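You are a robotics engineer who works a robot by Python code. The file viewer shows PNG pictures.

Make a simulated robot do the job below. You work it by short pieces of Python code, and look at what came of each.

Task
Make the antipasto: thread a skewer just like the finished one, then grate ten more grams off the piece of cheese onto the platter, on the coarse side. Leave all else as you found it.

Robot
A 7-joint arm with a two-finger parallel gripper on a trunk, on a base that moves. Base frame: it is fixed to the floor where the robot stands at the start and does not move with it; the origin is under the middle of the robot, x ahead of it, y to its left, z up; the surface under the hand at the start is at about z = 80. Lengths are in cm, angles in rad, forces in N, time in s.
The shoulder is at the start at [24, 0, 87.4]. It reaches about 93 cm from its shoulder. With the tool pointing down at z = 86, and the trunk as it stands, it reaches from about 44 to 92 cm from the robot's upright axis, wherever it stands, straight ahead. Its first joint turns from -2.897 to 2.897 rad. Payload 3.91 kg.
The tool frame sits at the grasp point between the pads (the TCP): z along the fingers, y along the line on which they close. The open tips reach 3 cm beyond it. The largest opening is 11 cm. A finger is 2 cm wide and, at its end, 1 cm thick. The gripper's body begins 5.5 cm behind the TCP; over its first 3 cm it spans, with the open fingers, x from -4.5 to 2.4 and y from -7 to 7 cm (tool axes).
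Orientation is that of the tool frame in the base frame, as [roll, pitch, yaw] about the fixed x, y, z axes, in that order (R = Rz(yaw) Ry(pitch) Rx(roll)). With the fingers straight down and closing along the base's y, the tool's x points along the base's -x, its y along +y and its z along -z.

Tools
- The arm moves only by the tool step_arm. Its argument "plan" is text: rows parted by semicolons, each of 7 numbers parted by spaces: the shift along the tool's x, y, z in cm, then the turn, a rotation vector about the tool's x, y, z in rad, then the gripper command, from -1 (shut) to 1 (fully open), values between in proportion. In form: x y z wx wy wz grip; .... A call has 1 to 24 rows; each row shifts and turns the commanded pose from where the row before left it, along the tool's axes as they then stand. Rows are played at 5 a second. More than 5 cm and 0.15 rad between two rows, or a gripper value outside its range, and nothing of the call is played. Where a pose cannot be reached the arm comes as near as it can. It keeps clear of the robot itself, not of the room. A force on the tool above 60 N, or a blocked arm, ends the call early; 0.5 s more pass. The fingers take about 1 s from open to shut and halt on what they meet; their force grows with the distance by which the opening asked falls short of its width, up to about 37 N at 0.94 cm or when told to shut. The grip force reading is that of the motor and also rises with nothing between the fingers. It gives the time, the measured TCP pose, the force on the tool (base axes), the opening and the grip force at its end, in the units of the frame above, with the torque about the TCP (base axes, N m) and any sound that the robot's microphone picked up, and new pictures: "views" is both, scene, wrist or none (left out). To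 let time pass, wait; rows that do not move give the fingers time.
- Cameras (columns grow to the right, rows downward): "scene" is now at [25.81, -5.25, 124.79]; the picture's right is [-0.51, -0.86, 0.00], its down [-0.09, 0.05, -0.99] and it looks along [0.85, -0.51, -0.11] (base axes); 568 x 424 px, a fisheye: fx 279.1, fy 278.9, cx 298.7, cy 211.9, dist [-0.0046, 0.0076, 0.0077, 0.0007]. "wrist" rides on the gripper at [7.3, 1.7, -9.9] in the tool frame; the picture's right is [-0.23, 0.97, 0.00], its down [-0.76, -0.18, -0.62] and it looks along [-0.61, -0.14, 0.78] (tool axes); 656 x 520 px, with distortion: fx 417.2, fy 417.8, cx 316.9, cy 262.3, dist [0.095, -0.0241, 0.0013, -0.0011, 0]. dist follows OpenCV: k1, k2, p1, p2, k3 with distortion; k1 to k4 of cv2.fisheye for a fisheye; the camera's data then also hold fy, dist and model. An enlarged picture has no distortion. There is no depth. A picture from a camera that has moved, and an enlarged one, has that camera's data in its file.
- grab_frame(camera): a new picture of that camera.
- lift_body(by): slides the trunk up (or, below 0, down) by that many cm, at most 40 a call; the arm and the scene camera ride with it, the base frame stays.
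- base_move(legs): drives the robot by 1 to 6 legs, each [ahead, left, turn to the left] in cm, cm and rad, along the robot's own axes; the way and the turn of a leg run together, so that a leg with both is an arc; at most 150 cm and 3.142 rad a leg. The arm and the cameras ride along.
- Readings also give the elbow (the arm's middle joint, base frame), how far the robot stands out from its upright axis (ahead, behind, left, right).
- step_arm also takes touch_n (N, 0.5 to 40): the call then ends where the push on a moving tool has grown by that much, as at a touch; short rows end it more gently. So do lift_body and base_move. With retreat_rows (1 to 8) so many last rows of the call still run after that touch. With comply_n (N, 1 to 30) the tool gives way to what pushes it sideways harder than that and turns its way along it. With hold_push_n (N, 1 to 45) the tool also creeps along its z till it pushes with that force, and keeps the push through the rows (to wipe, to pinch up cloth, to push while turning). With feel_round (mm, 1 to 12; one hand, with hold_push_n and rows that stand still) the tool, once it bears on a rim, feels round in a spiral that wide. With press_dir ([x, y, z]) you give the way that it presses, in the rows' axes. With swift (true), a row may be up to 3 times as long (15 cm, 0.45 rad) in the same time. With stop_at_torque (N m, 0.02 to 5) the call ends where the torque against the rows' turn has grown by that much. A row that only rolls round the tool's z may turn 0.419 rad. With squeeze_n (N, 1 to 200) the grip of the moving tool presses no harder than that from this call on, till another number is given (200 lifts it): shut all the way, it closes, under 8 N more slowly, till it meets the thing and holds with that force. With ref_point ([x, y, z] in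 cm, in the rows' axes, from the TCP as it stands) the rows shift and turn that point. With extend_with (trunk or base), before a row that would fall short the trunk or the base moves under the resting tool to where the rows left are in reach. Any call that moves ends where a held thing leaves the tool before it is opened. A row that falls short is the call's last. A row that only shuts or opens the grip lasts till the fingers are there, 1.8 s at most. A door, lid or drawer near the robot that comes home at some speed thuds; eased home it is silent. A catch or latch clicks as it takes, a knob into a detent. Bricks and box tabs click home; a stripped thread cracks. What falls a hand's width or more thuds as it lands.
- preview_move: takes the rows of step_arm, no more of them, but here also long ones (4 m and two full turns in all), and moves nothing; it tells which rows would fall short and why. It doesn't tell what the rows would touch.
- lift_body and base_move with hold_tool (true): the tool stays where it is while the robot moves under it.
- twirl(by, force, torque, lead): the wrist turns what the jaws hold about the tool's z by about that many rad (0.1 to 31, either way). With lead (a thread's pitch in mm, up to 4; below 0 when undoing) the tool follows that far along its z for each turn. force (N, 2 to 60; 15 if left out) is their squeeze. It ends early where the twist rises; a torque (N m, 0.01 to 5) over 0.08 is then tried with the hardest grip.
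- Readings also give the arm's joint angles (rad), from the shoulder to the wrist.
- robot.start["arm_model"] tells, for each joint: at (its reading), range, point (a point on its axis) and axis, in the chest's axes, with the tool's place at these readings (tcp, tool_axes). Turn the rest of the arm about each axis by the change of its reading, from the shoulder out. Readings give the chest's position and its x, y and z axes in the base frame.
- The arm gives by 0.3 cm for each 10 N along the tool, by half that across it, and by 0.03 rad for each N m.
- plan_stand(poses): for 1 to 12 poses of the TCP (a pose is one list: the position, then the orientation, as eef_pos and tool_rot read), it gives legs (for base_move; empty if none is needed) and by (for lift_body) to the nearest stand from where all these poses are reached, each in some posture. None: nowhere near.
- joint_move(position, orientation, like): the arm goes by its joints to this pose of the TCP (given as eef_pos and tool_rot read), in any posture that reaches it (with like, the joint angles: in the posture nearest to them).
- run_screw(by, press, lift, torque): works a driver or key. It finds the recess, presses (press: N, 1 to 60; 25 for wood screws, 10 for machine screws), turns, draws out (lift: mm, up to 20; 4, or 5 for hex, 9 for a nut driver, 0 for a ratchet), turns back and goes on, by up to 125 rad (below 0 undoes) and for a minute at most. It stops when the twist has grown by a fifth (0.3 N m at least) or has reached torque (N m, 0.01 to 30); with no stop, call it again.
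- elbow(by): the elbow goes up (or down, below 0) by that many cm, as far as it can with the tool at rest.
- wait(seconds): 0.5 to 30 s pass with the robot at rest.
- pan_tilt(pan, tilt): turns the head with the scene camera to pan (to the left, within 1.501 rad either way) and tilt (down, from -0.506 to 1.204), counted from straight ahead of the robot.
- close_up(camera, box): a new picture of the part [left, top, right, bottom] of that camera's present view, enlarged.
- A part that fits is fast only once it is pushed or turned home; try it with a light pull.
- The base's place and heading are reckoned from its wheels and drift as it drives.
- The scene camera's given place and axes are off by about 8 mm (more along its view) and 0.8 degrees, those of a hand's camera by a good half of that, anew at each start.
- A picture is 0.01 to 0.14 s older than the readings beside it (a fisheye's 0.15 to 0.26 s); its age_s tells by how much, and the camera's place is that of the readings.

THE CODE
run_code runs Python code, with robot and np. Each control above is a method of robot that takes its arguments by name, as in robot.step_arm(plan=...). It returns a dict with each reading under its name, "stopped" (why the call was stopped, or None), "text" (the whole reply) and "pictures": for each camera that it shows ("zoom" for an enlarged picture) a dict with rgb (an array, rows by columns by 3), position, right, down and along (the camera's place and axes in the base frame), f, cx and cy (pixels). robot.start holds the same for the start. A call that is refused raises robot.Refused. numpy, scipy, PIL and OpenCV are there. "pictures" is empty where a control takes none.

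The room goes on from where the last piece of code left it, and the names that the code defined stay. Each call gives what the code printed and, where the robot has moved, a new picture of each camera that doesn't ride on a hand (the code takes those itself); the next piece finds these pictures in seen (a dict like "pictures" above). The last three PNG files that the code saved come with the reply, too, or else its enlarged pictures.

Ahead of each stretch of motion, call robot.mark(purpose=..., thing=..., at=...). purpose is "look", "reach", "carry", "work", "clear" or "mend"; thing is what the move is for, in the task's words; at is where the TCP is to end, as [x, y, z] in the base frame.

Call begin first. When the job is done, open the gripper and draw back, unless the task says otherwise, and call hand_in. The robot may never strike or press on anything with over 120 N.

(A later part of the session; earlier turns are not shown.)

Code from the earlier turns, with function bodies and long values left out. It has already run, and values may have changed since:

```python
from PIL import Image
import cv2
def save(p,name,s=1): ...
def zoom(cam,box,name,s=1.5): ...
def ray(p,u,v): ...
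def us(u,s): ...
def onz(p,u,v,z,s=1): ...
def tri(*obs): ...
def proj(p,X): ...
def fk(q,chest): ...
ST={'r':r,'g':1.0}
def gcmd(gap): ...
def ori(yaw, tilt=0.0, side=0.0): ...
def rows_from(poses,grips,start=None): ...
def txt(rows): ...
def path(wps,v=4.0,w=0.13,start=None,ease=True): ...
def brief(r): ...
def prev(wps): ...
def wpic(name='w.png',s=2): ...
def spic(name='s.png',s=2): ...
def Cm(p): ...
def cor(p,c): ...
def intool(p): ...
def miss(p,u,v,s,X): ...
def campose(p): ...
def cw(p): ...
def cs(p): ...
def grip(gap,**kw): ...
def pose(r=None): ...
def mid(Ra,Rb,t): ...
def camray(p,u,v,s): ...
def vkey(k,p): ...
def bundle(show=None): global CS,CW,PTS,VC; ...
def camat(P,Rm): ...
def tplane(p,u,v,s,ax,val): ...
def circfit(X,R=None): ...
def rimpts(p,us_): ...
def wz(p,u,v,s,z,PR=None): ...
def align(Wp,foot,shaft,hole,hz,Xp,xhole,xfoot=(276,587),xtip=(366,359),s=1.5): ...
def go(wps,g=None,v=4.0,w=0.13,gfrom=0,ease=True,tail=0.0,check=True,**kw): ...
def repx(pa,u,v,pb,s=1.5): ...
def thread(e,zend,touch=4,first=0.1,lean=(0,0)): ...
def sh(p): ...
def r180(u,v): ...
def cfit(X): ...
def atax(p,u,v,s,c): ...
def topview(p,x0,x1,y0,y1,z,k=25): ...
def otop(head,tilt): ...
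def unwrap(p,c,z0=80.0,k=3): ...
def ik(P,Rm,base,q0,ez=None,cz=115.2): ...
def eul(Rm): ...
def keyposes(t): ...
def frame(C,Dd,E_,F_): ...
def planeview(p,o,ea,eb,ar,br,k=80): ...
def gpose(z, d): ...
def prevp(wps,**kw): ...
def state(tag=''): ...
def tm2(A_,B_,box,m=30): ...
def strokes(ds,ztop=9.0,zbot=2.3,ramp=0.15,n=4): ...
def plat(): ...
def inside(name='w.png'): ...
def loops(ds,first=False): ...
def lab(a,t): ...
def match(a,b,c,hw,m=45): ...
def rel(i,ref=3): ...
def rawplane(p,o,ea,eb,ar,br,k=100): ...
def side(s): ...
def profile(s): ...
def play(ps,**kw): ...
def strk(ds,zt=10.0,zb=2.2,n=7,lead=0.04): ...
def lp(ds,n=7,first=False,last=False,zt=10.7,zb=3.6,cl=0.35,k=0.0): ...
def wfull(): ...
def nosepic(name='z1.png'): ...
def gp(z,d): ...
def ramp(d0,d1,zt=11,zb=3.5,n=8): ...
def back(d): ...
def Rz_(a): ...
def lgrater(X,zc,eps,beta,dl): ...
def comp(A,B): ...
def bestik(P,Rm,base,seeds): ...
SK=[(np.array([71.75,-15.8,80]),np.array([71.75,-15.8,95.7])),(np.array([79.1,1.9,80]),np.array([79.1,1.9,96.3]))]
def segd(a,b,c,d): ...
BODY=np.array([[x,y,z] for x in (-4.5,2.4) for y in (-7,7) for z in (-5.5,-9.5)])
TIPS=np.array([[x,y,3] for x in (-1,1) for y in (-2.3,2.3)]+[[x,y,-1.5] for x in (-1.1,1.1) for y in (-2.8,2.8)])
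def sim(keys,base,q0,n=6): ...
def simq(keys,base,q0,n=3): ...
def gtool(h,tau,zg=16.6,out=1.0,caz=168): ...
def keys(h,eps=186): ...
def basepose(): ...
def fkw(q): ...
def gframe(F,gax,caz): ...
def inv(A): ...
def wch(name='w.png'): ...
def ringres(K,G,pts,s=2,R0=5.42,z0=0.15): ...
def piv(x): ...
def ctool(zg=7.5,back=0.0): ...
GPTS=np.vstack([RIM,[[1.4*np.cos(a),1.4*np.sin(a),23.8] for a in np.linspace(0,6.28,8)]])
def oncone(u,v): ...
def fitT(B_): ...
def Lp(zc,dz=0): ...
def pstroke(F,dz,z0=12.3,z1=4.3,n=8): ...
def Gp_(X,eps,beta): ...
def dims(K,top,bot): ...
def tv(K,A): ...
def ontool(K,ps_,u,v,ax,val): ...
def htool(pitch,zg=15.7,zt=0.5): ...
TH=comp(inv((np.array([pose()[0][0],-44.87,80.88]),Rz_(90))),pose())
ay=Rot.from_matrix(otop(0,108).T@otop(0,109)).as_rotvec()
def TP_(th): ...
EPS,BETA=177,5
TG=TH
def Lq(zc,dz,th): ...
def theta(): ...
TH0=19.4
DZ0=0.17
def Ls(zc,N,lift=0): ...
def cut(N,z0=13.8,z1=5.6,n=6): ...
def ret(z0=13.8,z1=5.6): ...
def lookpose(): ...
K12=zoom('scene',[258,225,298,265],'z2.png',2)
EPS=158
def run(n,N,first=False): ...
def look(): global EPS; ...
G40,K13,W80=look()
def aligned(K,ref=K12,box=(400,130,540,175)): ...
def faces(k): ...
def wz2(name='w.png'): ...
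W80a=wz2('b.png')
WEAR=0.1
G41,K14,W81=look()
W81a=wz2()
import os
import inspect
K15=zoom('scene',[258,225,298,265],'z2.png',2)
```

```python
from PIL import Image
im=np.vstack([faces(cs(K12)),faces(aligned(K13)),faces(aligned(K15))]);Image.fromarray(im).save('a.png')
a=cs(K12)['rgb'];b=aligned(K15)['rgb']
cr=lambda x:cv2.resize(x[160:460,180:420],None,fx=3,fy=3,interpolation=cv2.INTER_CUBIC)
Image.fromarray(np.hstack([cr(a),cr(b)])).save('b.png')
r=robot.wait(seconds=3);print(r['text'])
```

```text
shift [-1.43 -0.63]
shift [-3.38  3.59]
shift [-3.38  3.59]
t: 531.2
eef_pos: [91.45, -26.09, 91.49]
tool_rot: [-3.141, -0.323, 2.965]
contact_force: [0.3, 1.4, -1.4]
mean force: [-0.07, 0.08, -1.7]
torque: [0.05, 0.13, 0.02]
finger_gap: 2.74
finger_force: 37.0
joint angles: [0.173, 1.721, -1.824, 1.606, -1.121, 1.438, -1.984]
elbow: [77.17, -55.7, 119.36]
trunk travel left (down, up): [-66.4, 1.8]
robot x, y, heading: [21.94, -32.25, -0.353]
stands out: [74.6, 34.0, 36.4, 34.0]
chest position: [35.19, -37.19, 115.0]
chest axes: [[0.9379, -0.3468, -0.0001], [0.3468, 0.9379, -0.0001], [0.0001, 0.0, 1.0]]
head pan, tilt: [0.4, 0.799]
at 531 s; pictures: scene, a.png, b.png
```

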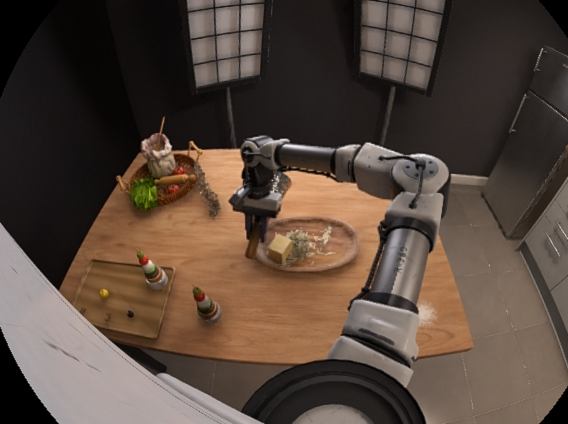

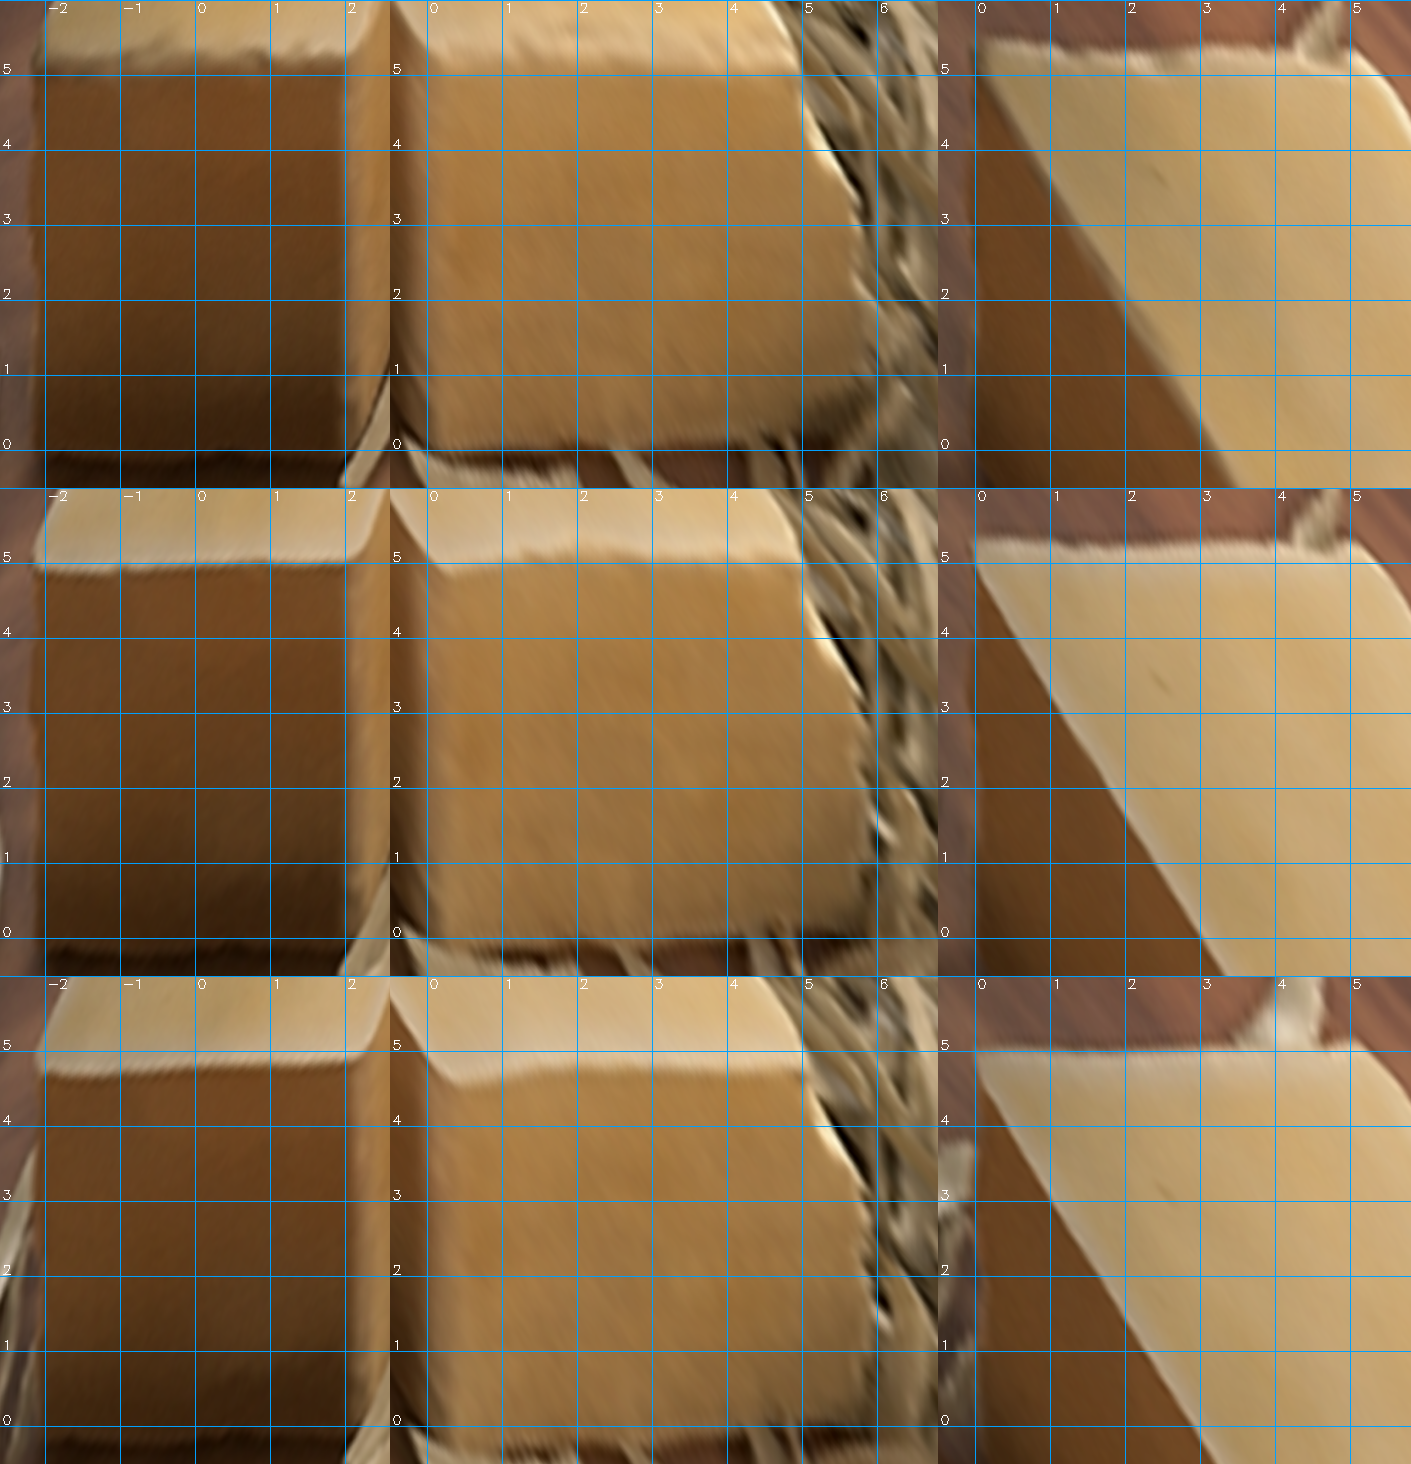

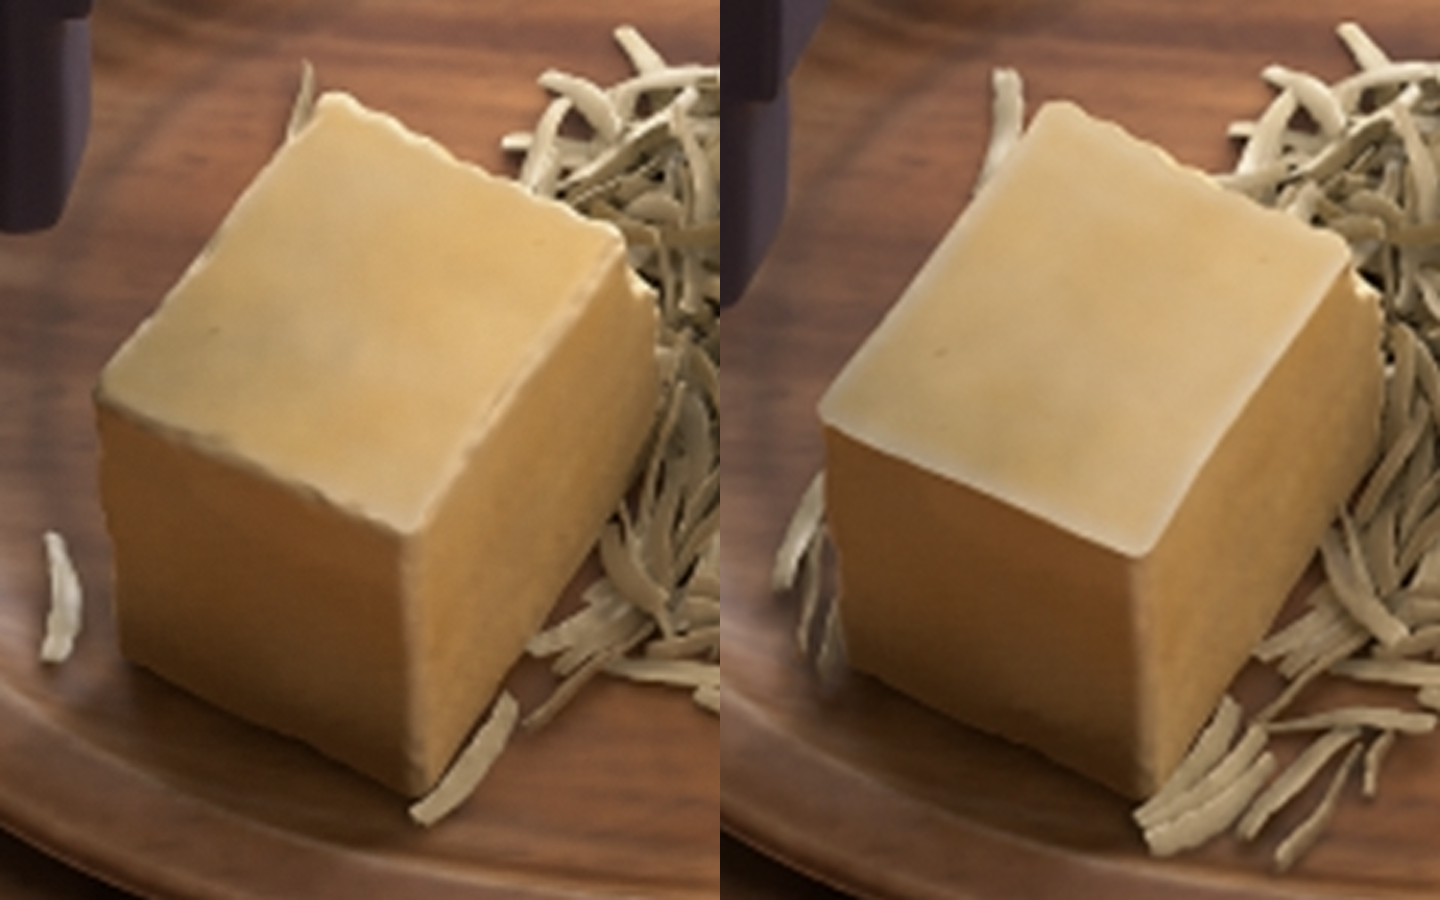

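```python
A=cs(K12)['rgb'];B=aligned(K13)['rgb'];C=aligned(K15)['rgb']
def crop(x,box,s):
    c=x[box[1]:box[3],box[0]:box[2]].astype(float)
    c=cv2.resize(c,None,fx=s,fy=s,interpolation=cv2.INTER_CUBIC)
    lo_,hi_=np.percentile(c,1),np.percentile(c,99.5)
    c=np.clip((c-lo_)/(hi_-lo_),0,1)**0.8*255;c=c.astype(np.uint8).copy()
    for y in range((box[1]+9)//10*10,box[3],10):
        cv2.line(c,(0,int((y-box[1]+.5)*s)),(c.shape[1],int((y-box[1]+.5)*s)),(0,160,255),1);cv2.putText(c,str(y),(0,int((y-box[1])*s)),0,0.4,(255,255,255))
    for xx in range((box[0]+9)//10*10,box[2],10):
        cv2.line(c,(int((xx-box[0]+.5)*s),0),(int((xx-box[0]+.5)*s),c.shape[0]),(0,160,255),1);cv2.putText(c,str(xx),(int((xx-box[0])*s),10),0,0.4,(255,255,255))
    return c
Image.fromarray(np.hstack([crop(x,(200,280,245,400),9) for x in (A,B,C)])).save('a.png')
Image.fromarray(np.vstack([crop(x,(210,370,335,435),7) for x in (A,B,C)])).save('b.png')
Image.fromarray(np.hstack([crop(x,(350,215,410,310),8) for x in (A,B,C)])).save('c.png')
```

```text
shift [-1.43 -0.63]
shift [-3.38  3.59]
at 531 s; pictures: a.png, b.png, c.png
```

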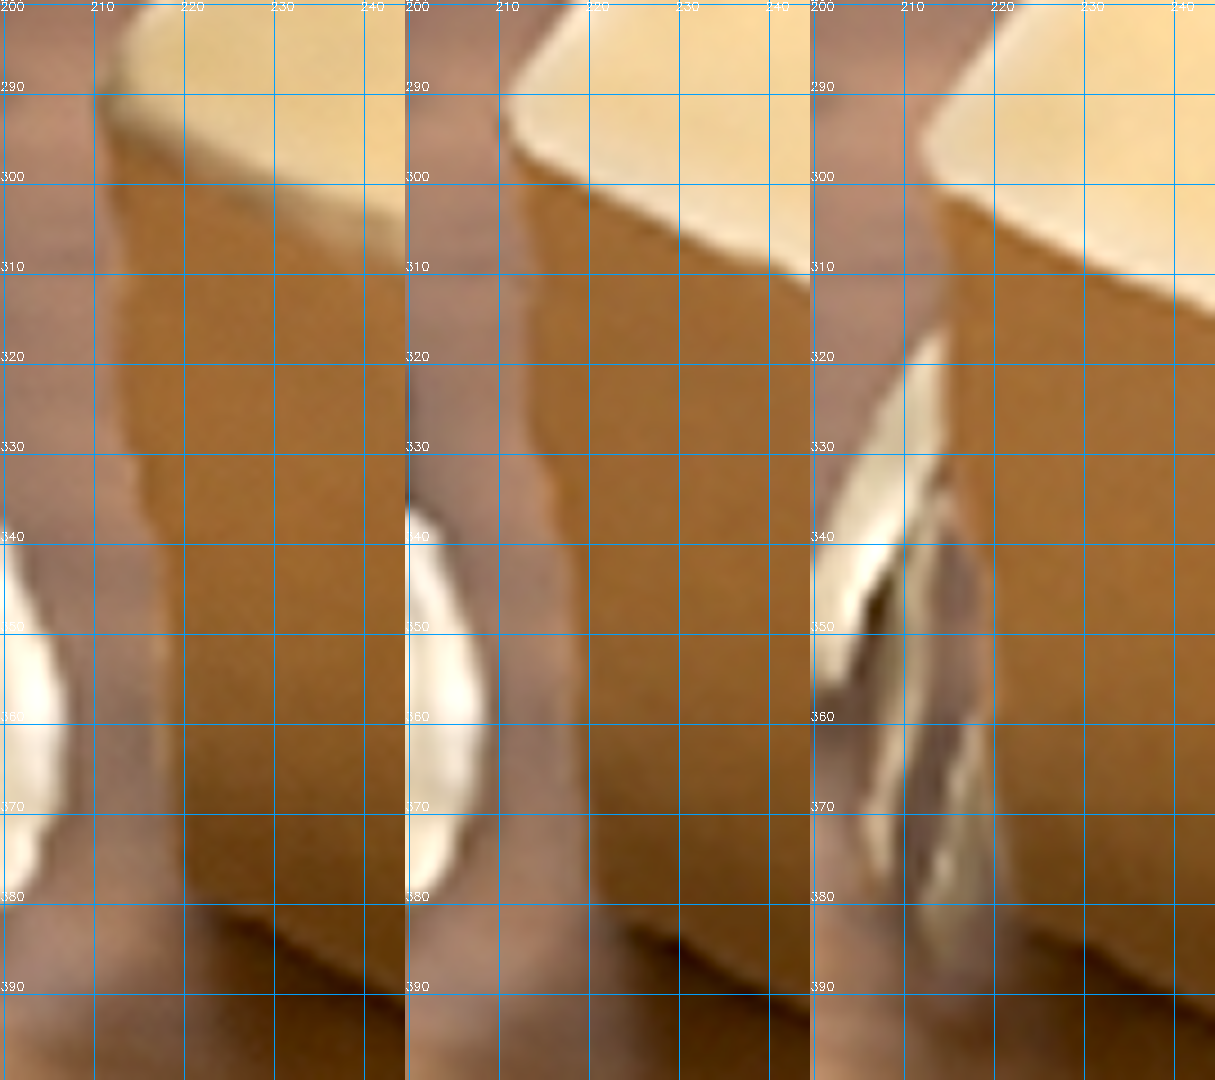

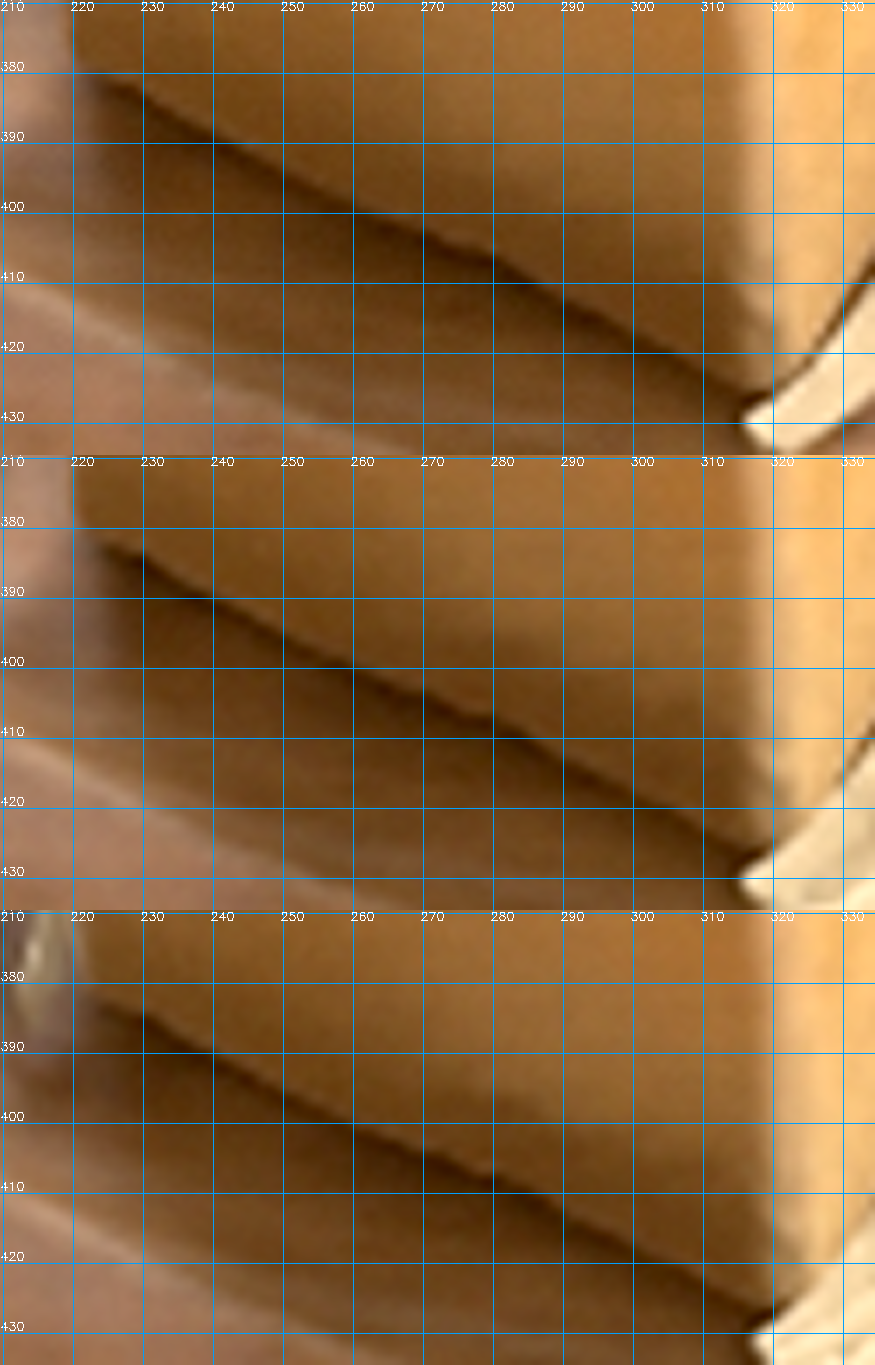

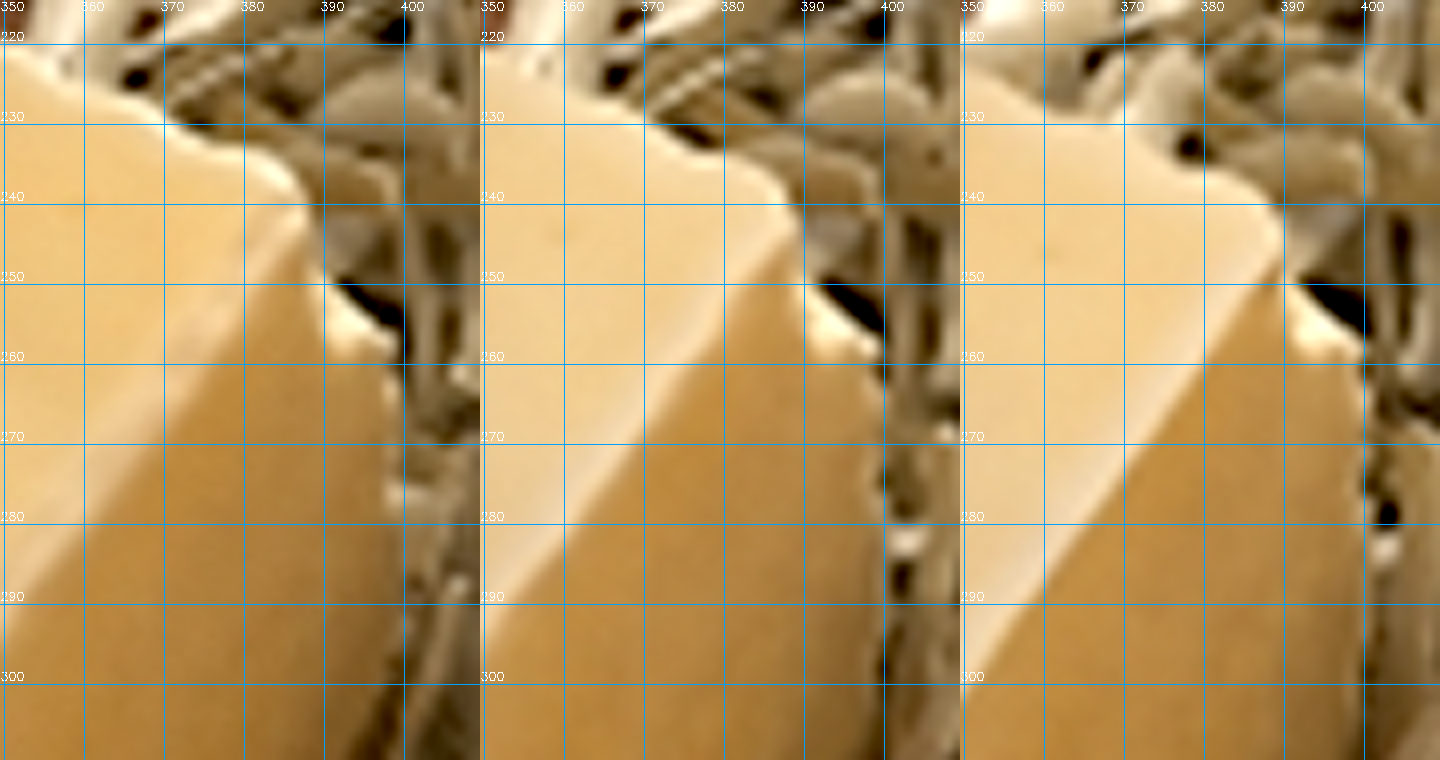

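```python
print(WEAR,DZ0,TH0,EPS,BETA);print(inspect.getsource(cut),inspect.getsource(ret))
WEAR=0.27
robot.mark(purpose='work',thing='grate the piece of cheese on the coarse side',at=[float(x) for x in Ls(5.6,10)[0]])
go([Ls(14,0,2),Ls(13.9,0,0.3)],v=3,w=0.1)
run(3,10,first=True)
if ST['cmd'] is not None:
    G16,K16,W16=look()
```

```text
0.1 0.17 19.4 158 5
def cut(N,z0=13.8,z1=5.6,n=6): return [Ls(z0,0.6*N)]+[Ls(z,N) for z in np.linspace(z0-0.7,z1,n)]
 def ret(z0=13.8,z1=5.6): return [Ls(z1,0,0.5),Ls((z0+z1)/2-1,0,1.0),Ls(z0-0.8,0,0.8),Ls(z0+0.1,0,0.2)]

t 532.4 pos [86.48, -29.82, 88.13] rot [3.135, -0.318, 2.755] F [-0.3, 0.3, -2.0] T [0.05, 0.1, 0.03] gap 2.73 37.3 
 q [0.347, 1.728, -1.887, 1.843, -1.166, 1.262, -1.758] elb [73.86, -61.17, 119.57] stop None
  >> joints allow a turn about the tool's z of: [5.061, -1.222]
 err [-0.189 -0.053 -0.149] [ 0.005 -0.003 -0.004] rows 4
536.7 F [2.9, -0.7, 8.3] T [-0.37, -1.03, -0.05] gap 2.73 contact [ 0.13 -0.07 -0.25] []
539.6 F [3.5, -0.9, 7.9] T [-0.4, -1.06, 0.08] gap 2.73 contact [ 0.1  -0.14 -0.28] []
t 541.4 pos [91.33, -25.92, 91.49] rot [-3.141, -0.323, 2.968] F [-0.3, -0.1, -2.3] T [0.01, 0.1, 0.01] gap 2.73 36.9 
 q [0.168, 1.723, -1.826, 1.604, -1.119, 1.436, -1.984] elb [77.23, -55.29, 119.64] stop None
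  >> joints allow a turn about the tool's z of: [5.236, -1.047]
at 542 s; pictures: scene, z1.png, z2.png, w.png
```

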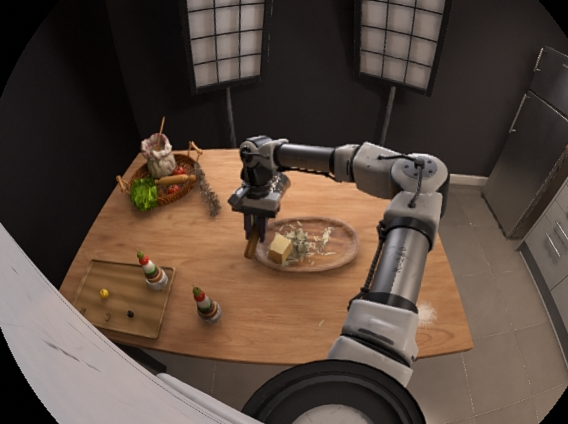

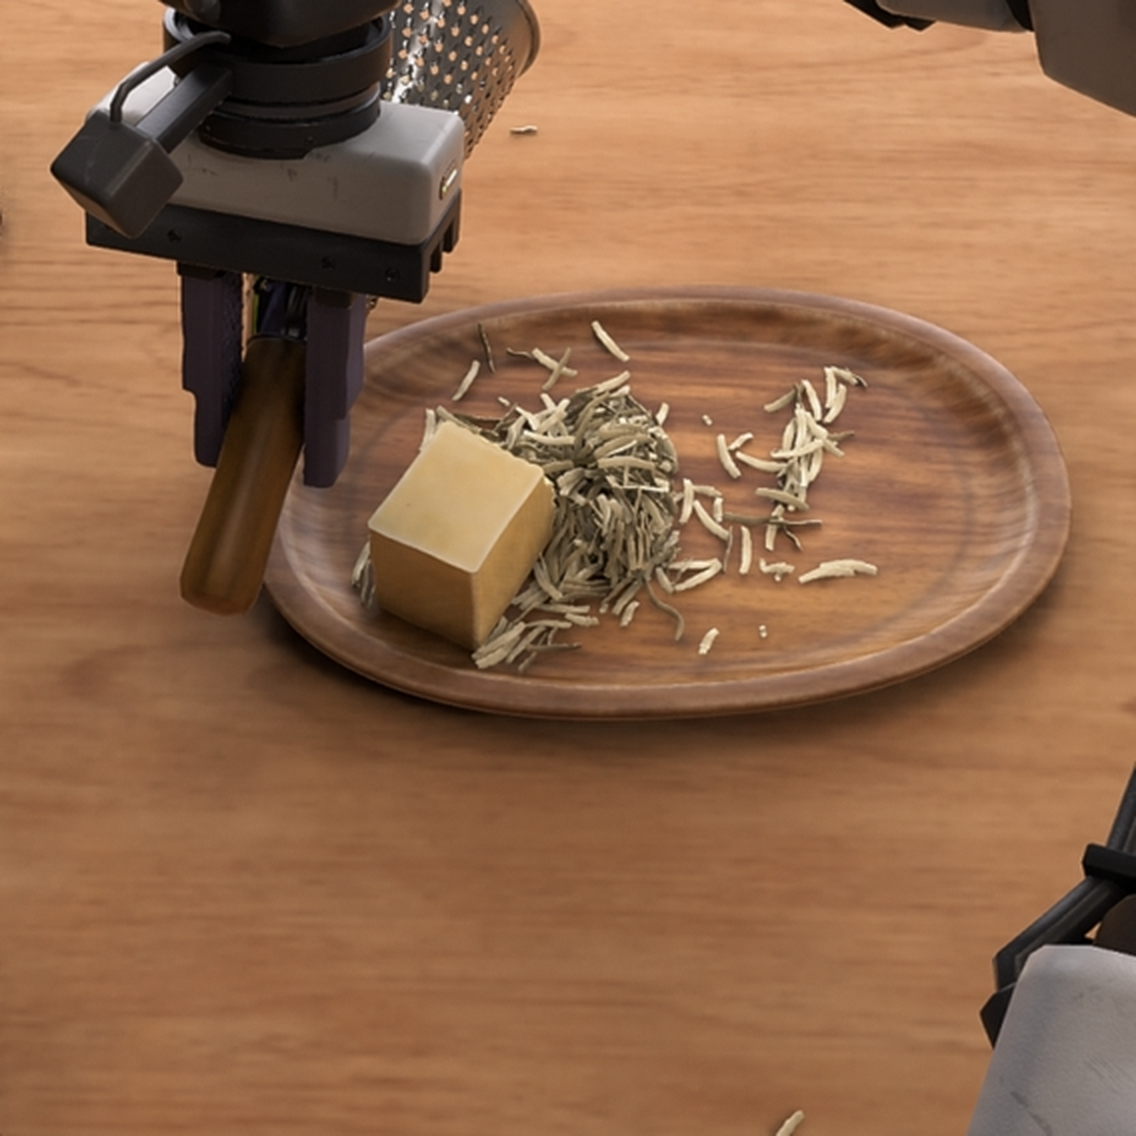

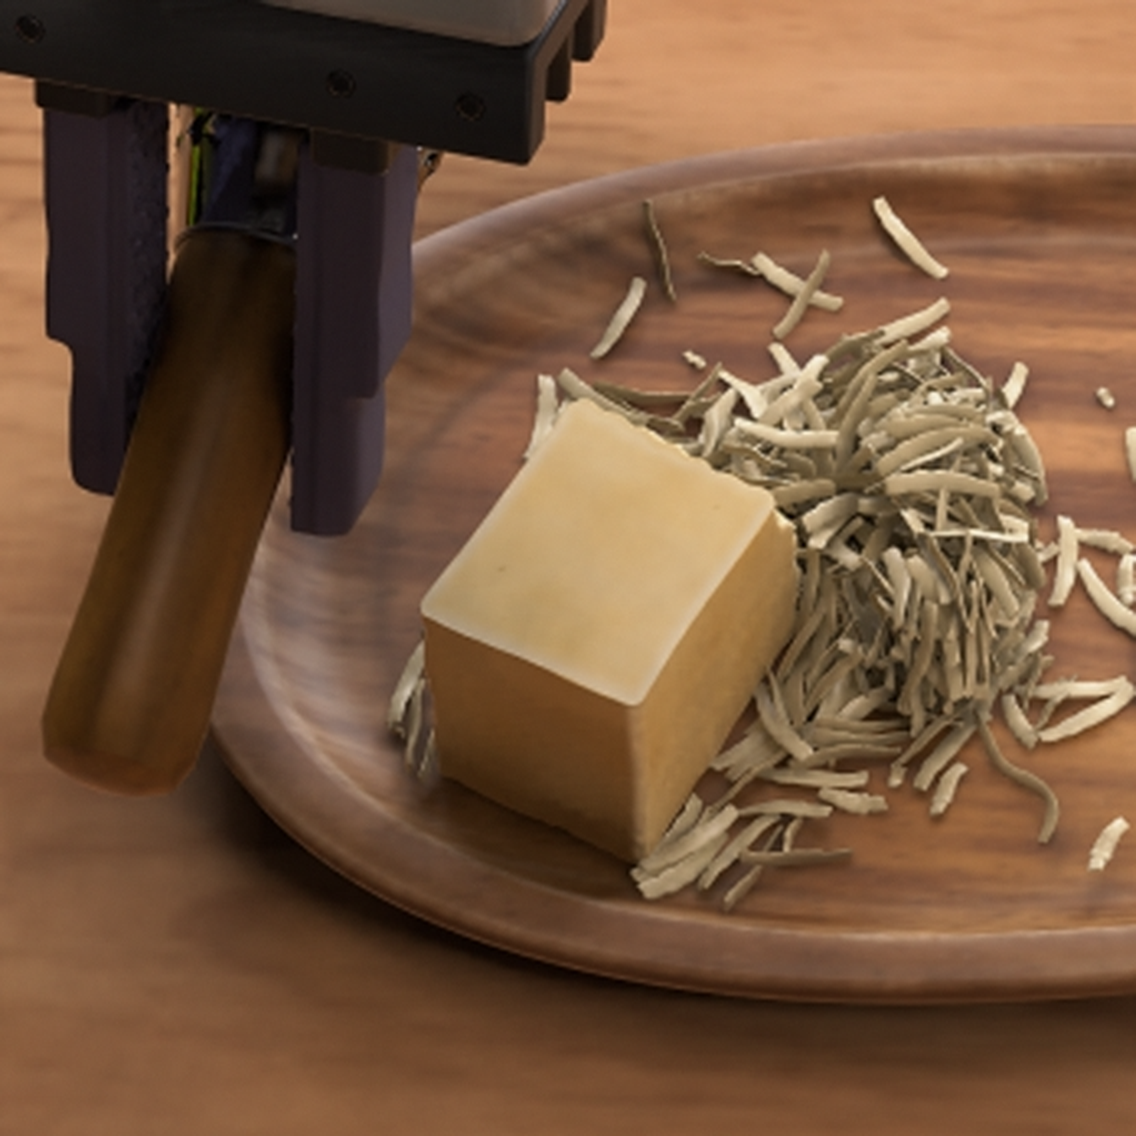

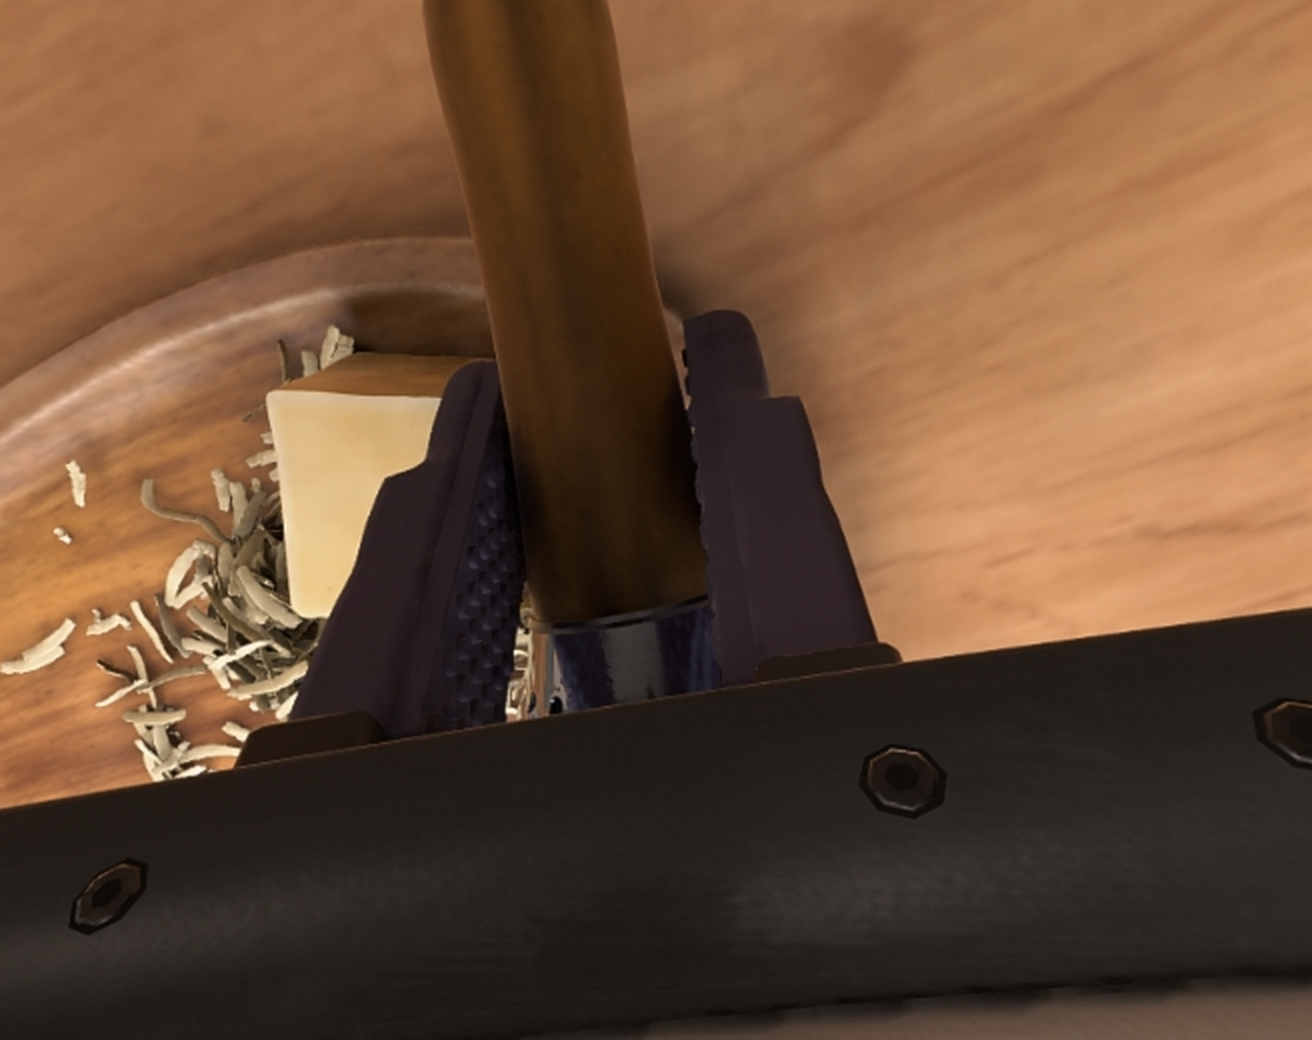

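```python
D=aligned(K16)['rgb']
def speck(x,u,v,r=5):
    g=x.astype(float).mean(2);g=cv2.GaussianBlur(g,(0,0),1.0)-cv2.GaussianBlur(g,(0,0),4)
    w=g[v-r:v+r+1,u-r:u+r+1];i,j=np.unravel_index(w.argmin(),w.shape);v0,u0=v-r+i,u-r+j
    w=np.clip(-g[v0-3:v0+4,u0-3:u0+4]+0.35*g[v0,u0],0,None);yy,xx=np.mgrid[-3:4,-3:4]
    return np.array([u0+(w*xx).sum()/w.sum(),v0+(w*yy).sum()/w.sum()]).round(2),g[v0,u0].round(1)
for x,s1,s2 in ((A,(251,270),(359,241)),(B,(252,273),(359,244)),(C,(253,277),(361,246)),(D,(254,280),(361,249))): print(speck(x,*s1),speck(x,*s2,r=4))
k=cs(K12)
for u,v in ((251,270),(359,241)):
    P=onz(k,u,v,86.2,1);print(P,proj(k,P-[0,0,1])-proj(k,P) if isinstance(proj(k,P),np.ndarray) else (proj(k,P),proj(k,P-[0,0,1])))
Image.fromarray(np.vstack([np.hstack([crop(x,(350,215,410,310),6) for x in (A,C,D)]),np.hstack([crop(x,(265,385,325,435),6) for x in (A,C,D)])])).save('c.png')
zoom('scene',[170,130,400,360],'z1.png',2);zoom('scene',[40,100,500,424],'z2.png',2);
```

```text
shift [-17.12   9.66]
(array([250.46, 270.17]), np.float64(-6.9)) (array([359.44, 240.54]), np.float64(-3.5))
(array([251.55, 273.47]), np.float64(-7.4)) (array([359.88, 243.54]), np.float64(-4.3))
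(array([253.18, 277.09]), np.float64(-7.2)) (array([360.8 , 246.12]), np.float64(-4.9))
(array([249.04, 278.13]), np.float64(-2.9)) (array([364.72, 252.91]), np.float64(-1.0))
[ 91.366 -30.232  86.2  ] [ 1.354 17.384]
[ 92.878 -33.91   86.2  ] [ 0.316 17.433]
at 542 s; pictures: c.png, z1.png, z2.png
```

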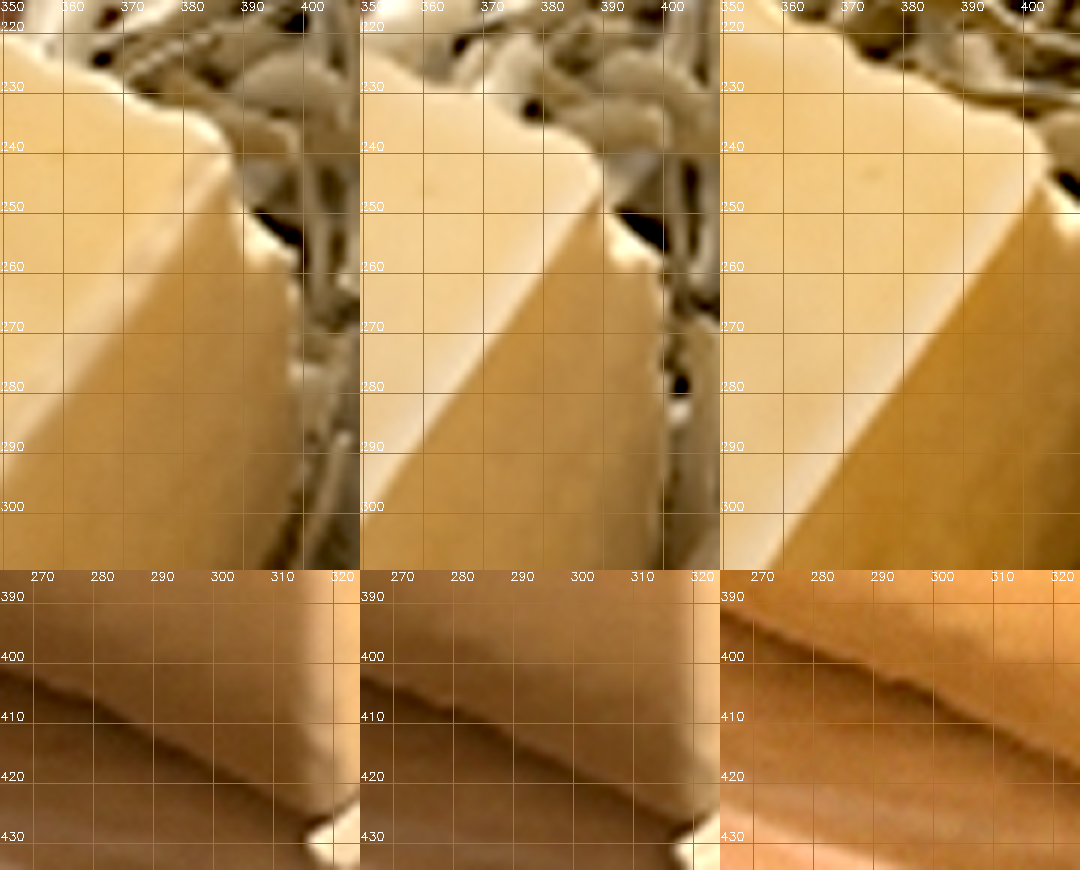

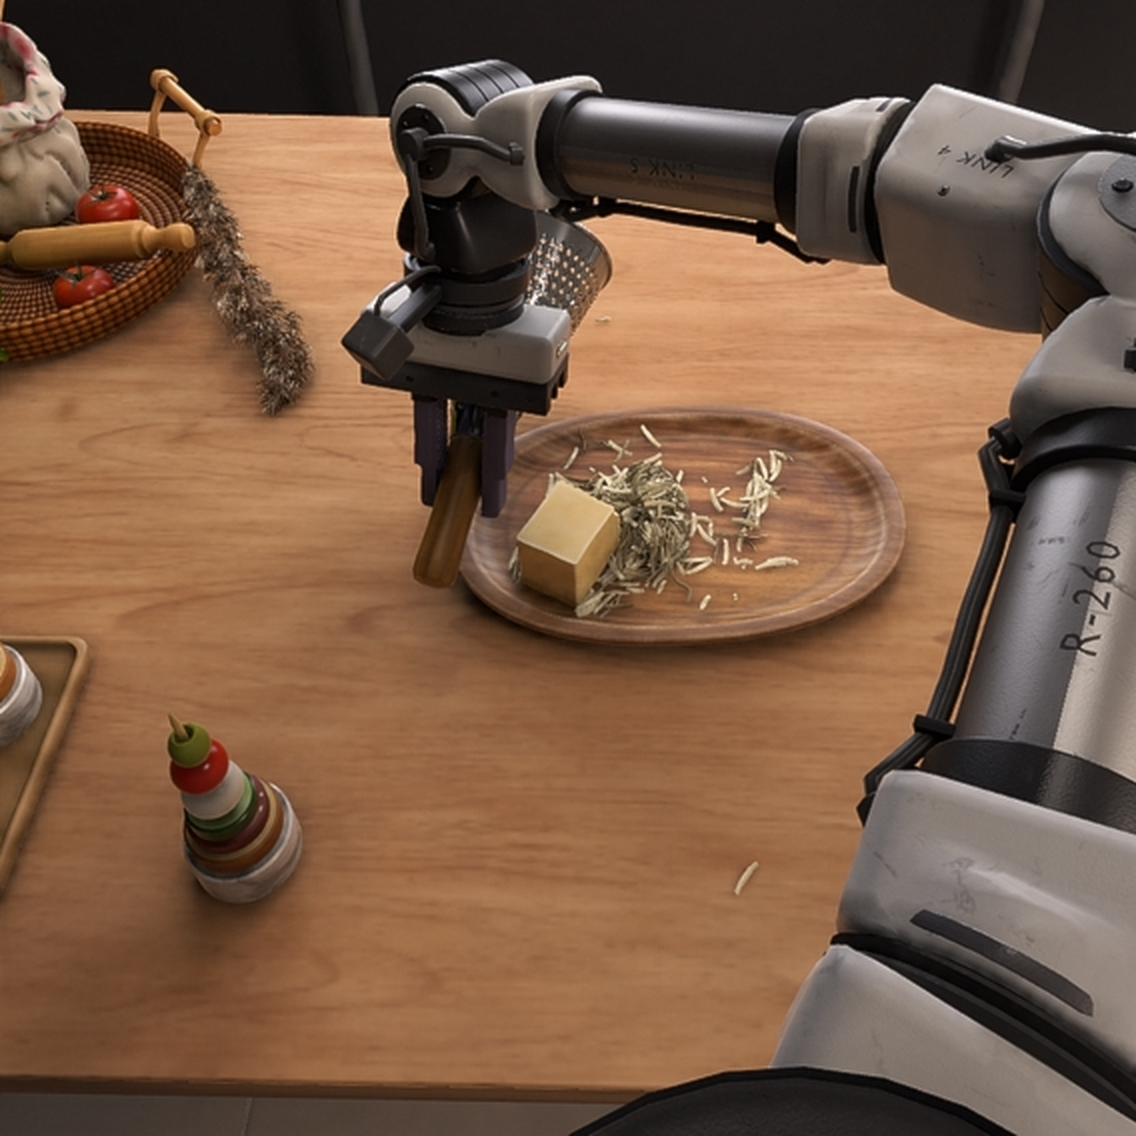

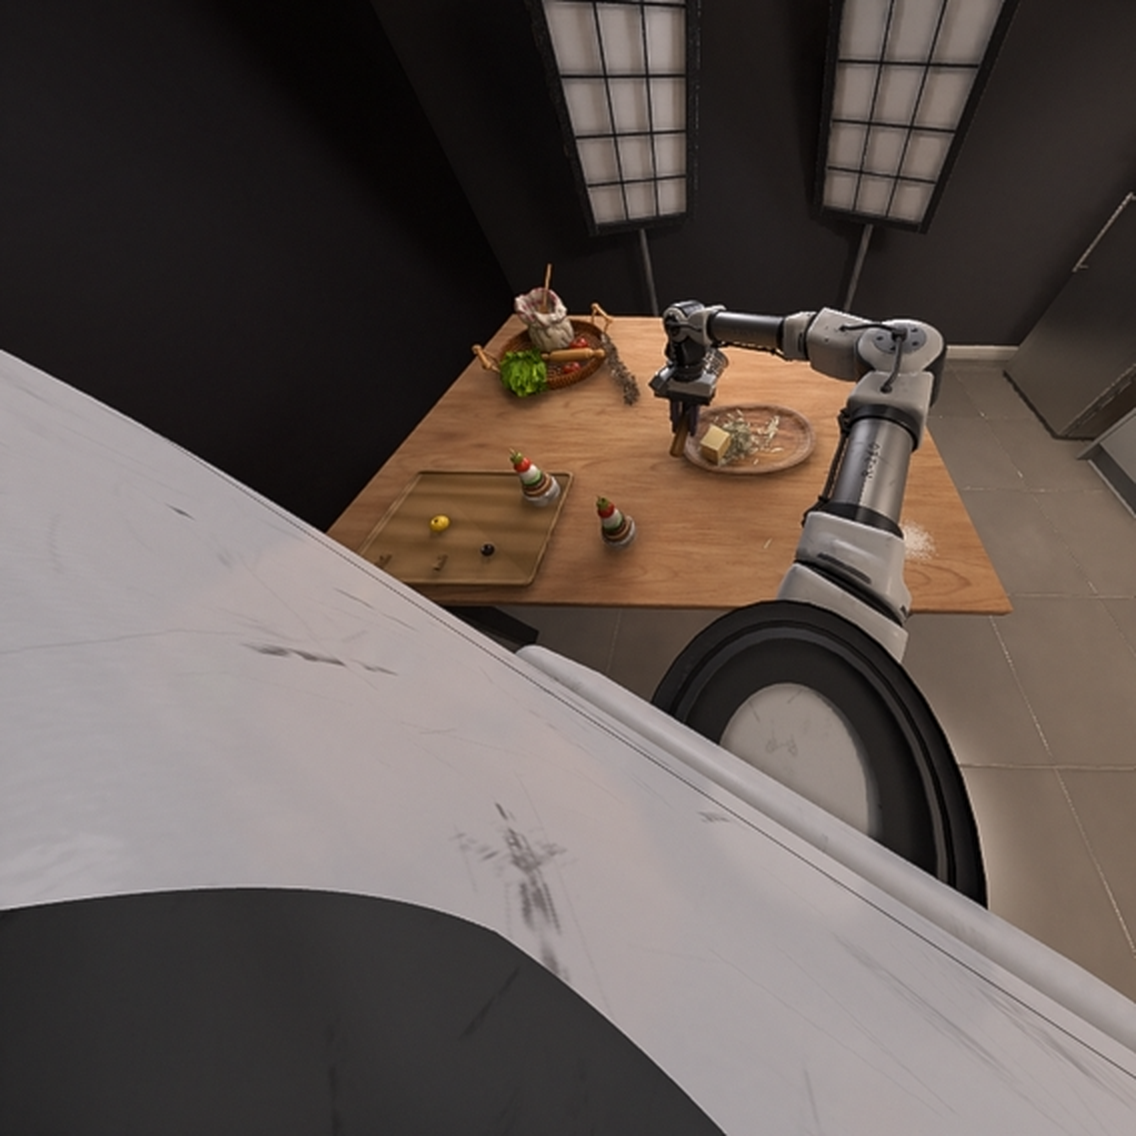

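```python
C0=K15['rgb'];D0=K16['rgb']
for x,s1,s2 in ((C0,(250,281),(357,250)),(D0,(251,284),(358,253))): print(speck(x,*s1),speck(x,*s2,r=4))
for b in ((260,398,300,425),(385,252,398,275),(540,400,567,440),(485,360,535,425)):
    try: print(tm2(K15,K16,b))
    except Exception as e: print(e)
print(TH,TG,ay);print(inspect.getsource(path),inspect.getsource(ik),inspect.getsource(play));print(GPTS.shape,BODY,TIPS,SK)
```

```text
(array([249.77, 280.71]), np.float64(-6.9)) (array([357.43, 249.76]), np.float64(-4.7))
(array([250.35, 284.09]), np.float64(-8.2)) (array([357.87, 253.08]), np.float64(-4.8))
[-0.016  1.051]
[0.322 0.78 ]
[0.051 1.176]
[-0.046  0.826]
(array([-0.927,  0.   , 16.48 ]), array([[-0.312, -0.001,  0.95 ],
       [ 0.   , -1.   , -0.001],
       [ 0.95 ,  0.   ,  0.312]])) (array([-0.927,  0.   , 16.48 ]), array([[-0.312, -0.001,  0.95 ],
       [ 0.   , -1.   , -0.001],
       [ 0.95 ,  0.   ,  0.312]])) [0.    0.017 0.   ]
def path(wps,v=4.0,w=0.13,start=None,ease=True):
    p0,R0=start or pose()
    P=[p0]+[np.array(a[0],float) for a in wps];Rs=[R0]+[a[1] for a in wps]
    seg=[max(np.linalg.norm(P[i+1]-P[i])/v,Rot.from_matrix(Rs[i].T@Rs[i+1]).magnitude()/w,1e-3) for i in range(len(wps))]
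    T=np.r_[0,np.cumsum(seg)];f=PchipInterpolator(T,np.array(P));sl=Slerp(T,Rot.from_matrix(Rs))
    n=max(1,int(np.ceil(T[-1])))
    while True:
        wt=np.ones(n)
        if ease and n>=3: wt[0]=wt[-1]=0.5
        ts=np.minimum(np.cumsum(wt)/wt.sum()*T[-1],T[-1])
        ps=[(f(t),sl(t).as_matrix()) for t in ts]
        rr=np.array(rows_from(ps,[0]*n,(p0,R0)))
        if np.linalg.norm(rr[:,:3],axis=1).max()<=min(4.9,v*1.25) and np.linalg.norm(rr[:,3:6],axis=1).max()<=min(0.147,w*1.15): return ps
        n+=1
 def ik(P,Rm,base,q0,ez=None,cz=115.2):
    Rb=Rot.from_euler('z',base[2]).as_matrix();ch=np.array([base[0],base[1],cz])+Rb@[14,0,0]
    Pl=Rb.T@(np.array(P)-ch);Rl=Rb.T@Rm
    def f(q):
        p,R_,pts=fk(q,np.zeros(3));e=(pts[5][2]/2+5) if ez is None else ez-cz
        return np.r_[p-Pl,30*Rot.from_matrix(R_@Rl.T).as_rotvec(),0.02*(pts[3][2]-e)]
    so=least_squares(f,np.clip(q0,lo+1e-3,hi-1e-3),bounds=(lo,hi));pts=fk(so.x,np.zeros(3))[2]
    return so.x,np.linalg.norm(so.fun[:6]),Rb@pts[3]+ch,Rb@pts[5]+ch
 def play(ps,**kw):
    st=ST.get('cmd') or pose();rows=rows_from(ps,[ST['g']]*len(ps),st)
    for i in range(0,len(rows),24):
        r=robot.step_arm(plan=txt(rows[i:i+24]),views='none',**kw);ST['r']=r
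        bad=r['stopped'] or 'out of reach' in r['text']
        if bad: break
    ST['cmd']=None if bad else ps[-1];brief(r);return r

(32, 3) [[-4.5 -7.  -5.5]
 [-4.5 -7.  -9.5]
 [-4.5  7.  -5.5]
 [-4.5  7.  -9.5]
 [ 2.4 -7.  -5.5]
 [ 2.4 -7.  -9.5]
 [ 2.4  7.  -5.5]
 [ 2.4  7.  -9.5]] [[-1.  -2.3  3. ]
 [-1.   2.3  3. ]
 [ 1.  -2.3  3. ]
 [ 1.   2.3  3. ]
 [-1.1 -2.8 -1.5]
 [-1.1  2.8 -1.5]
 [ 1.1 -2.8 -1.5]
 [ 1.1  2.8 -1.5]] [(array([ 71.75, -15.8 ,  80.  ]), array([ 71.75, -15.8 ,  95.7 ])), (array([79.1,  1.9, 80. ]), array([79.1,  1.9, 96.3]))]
at 542 s; pictures: none, as the robot has not moved
```

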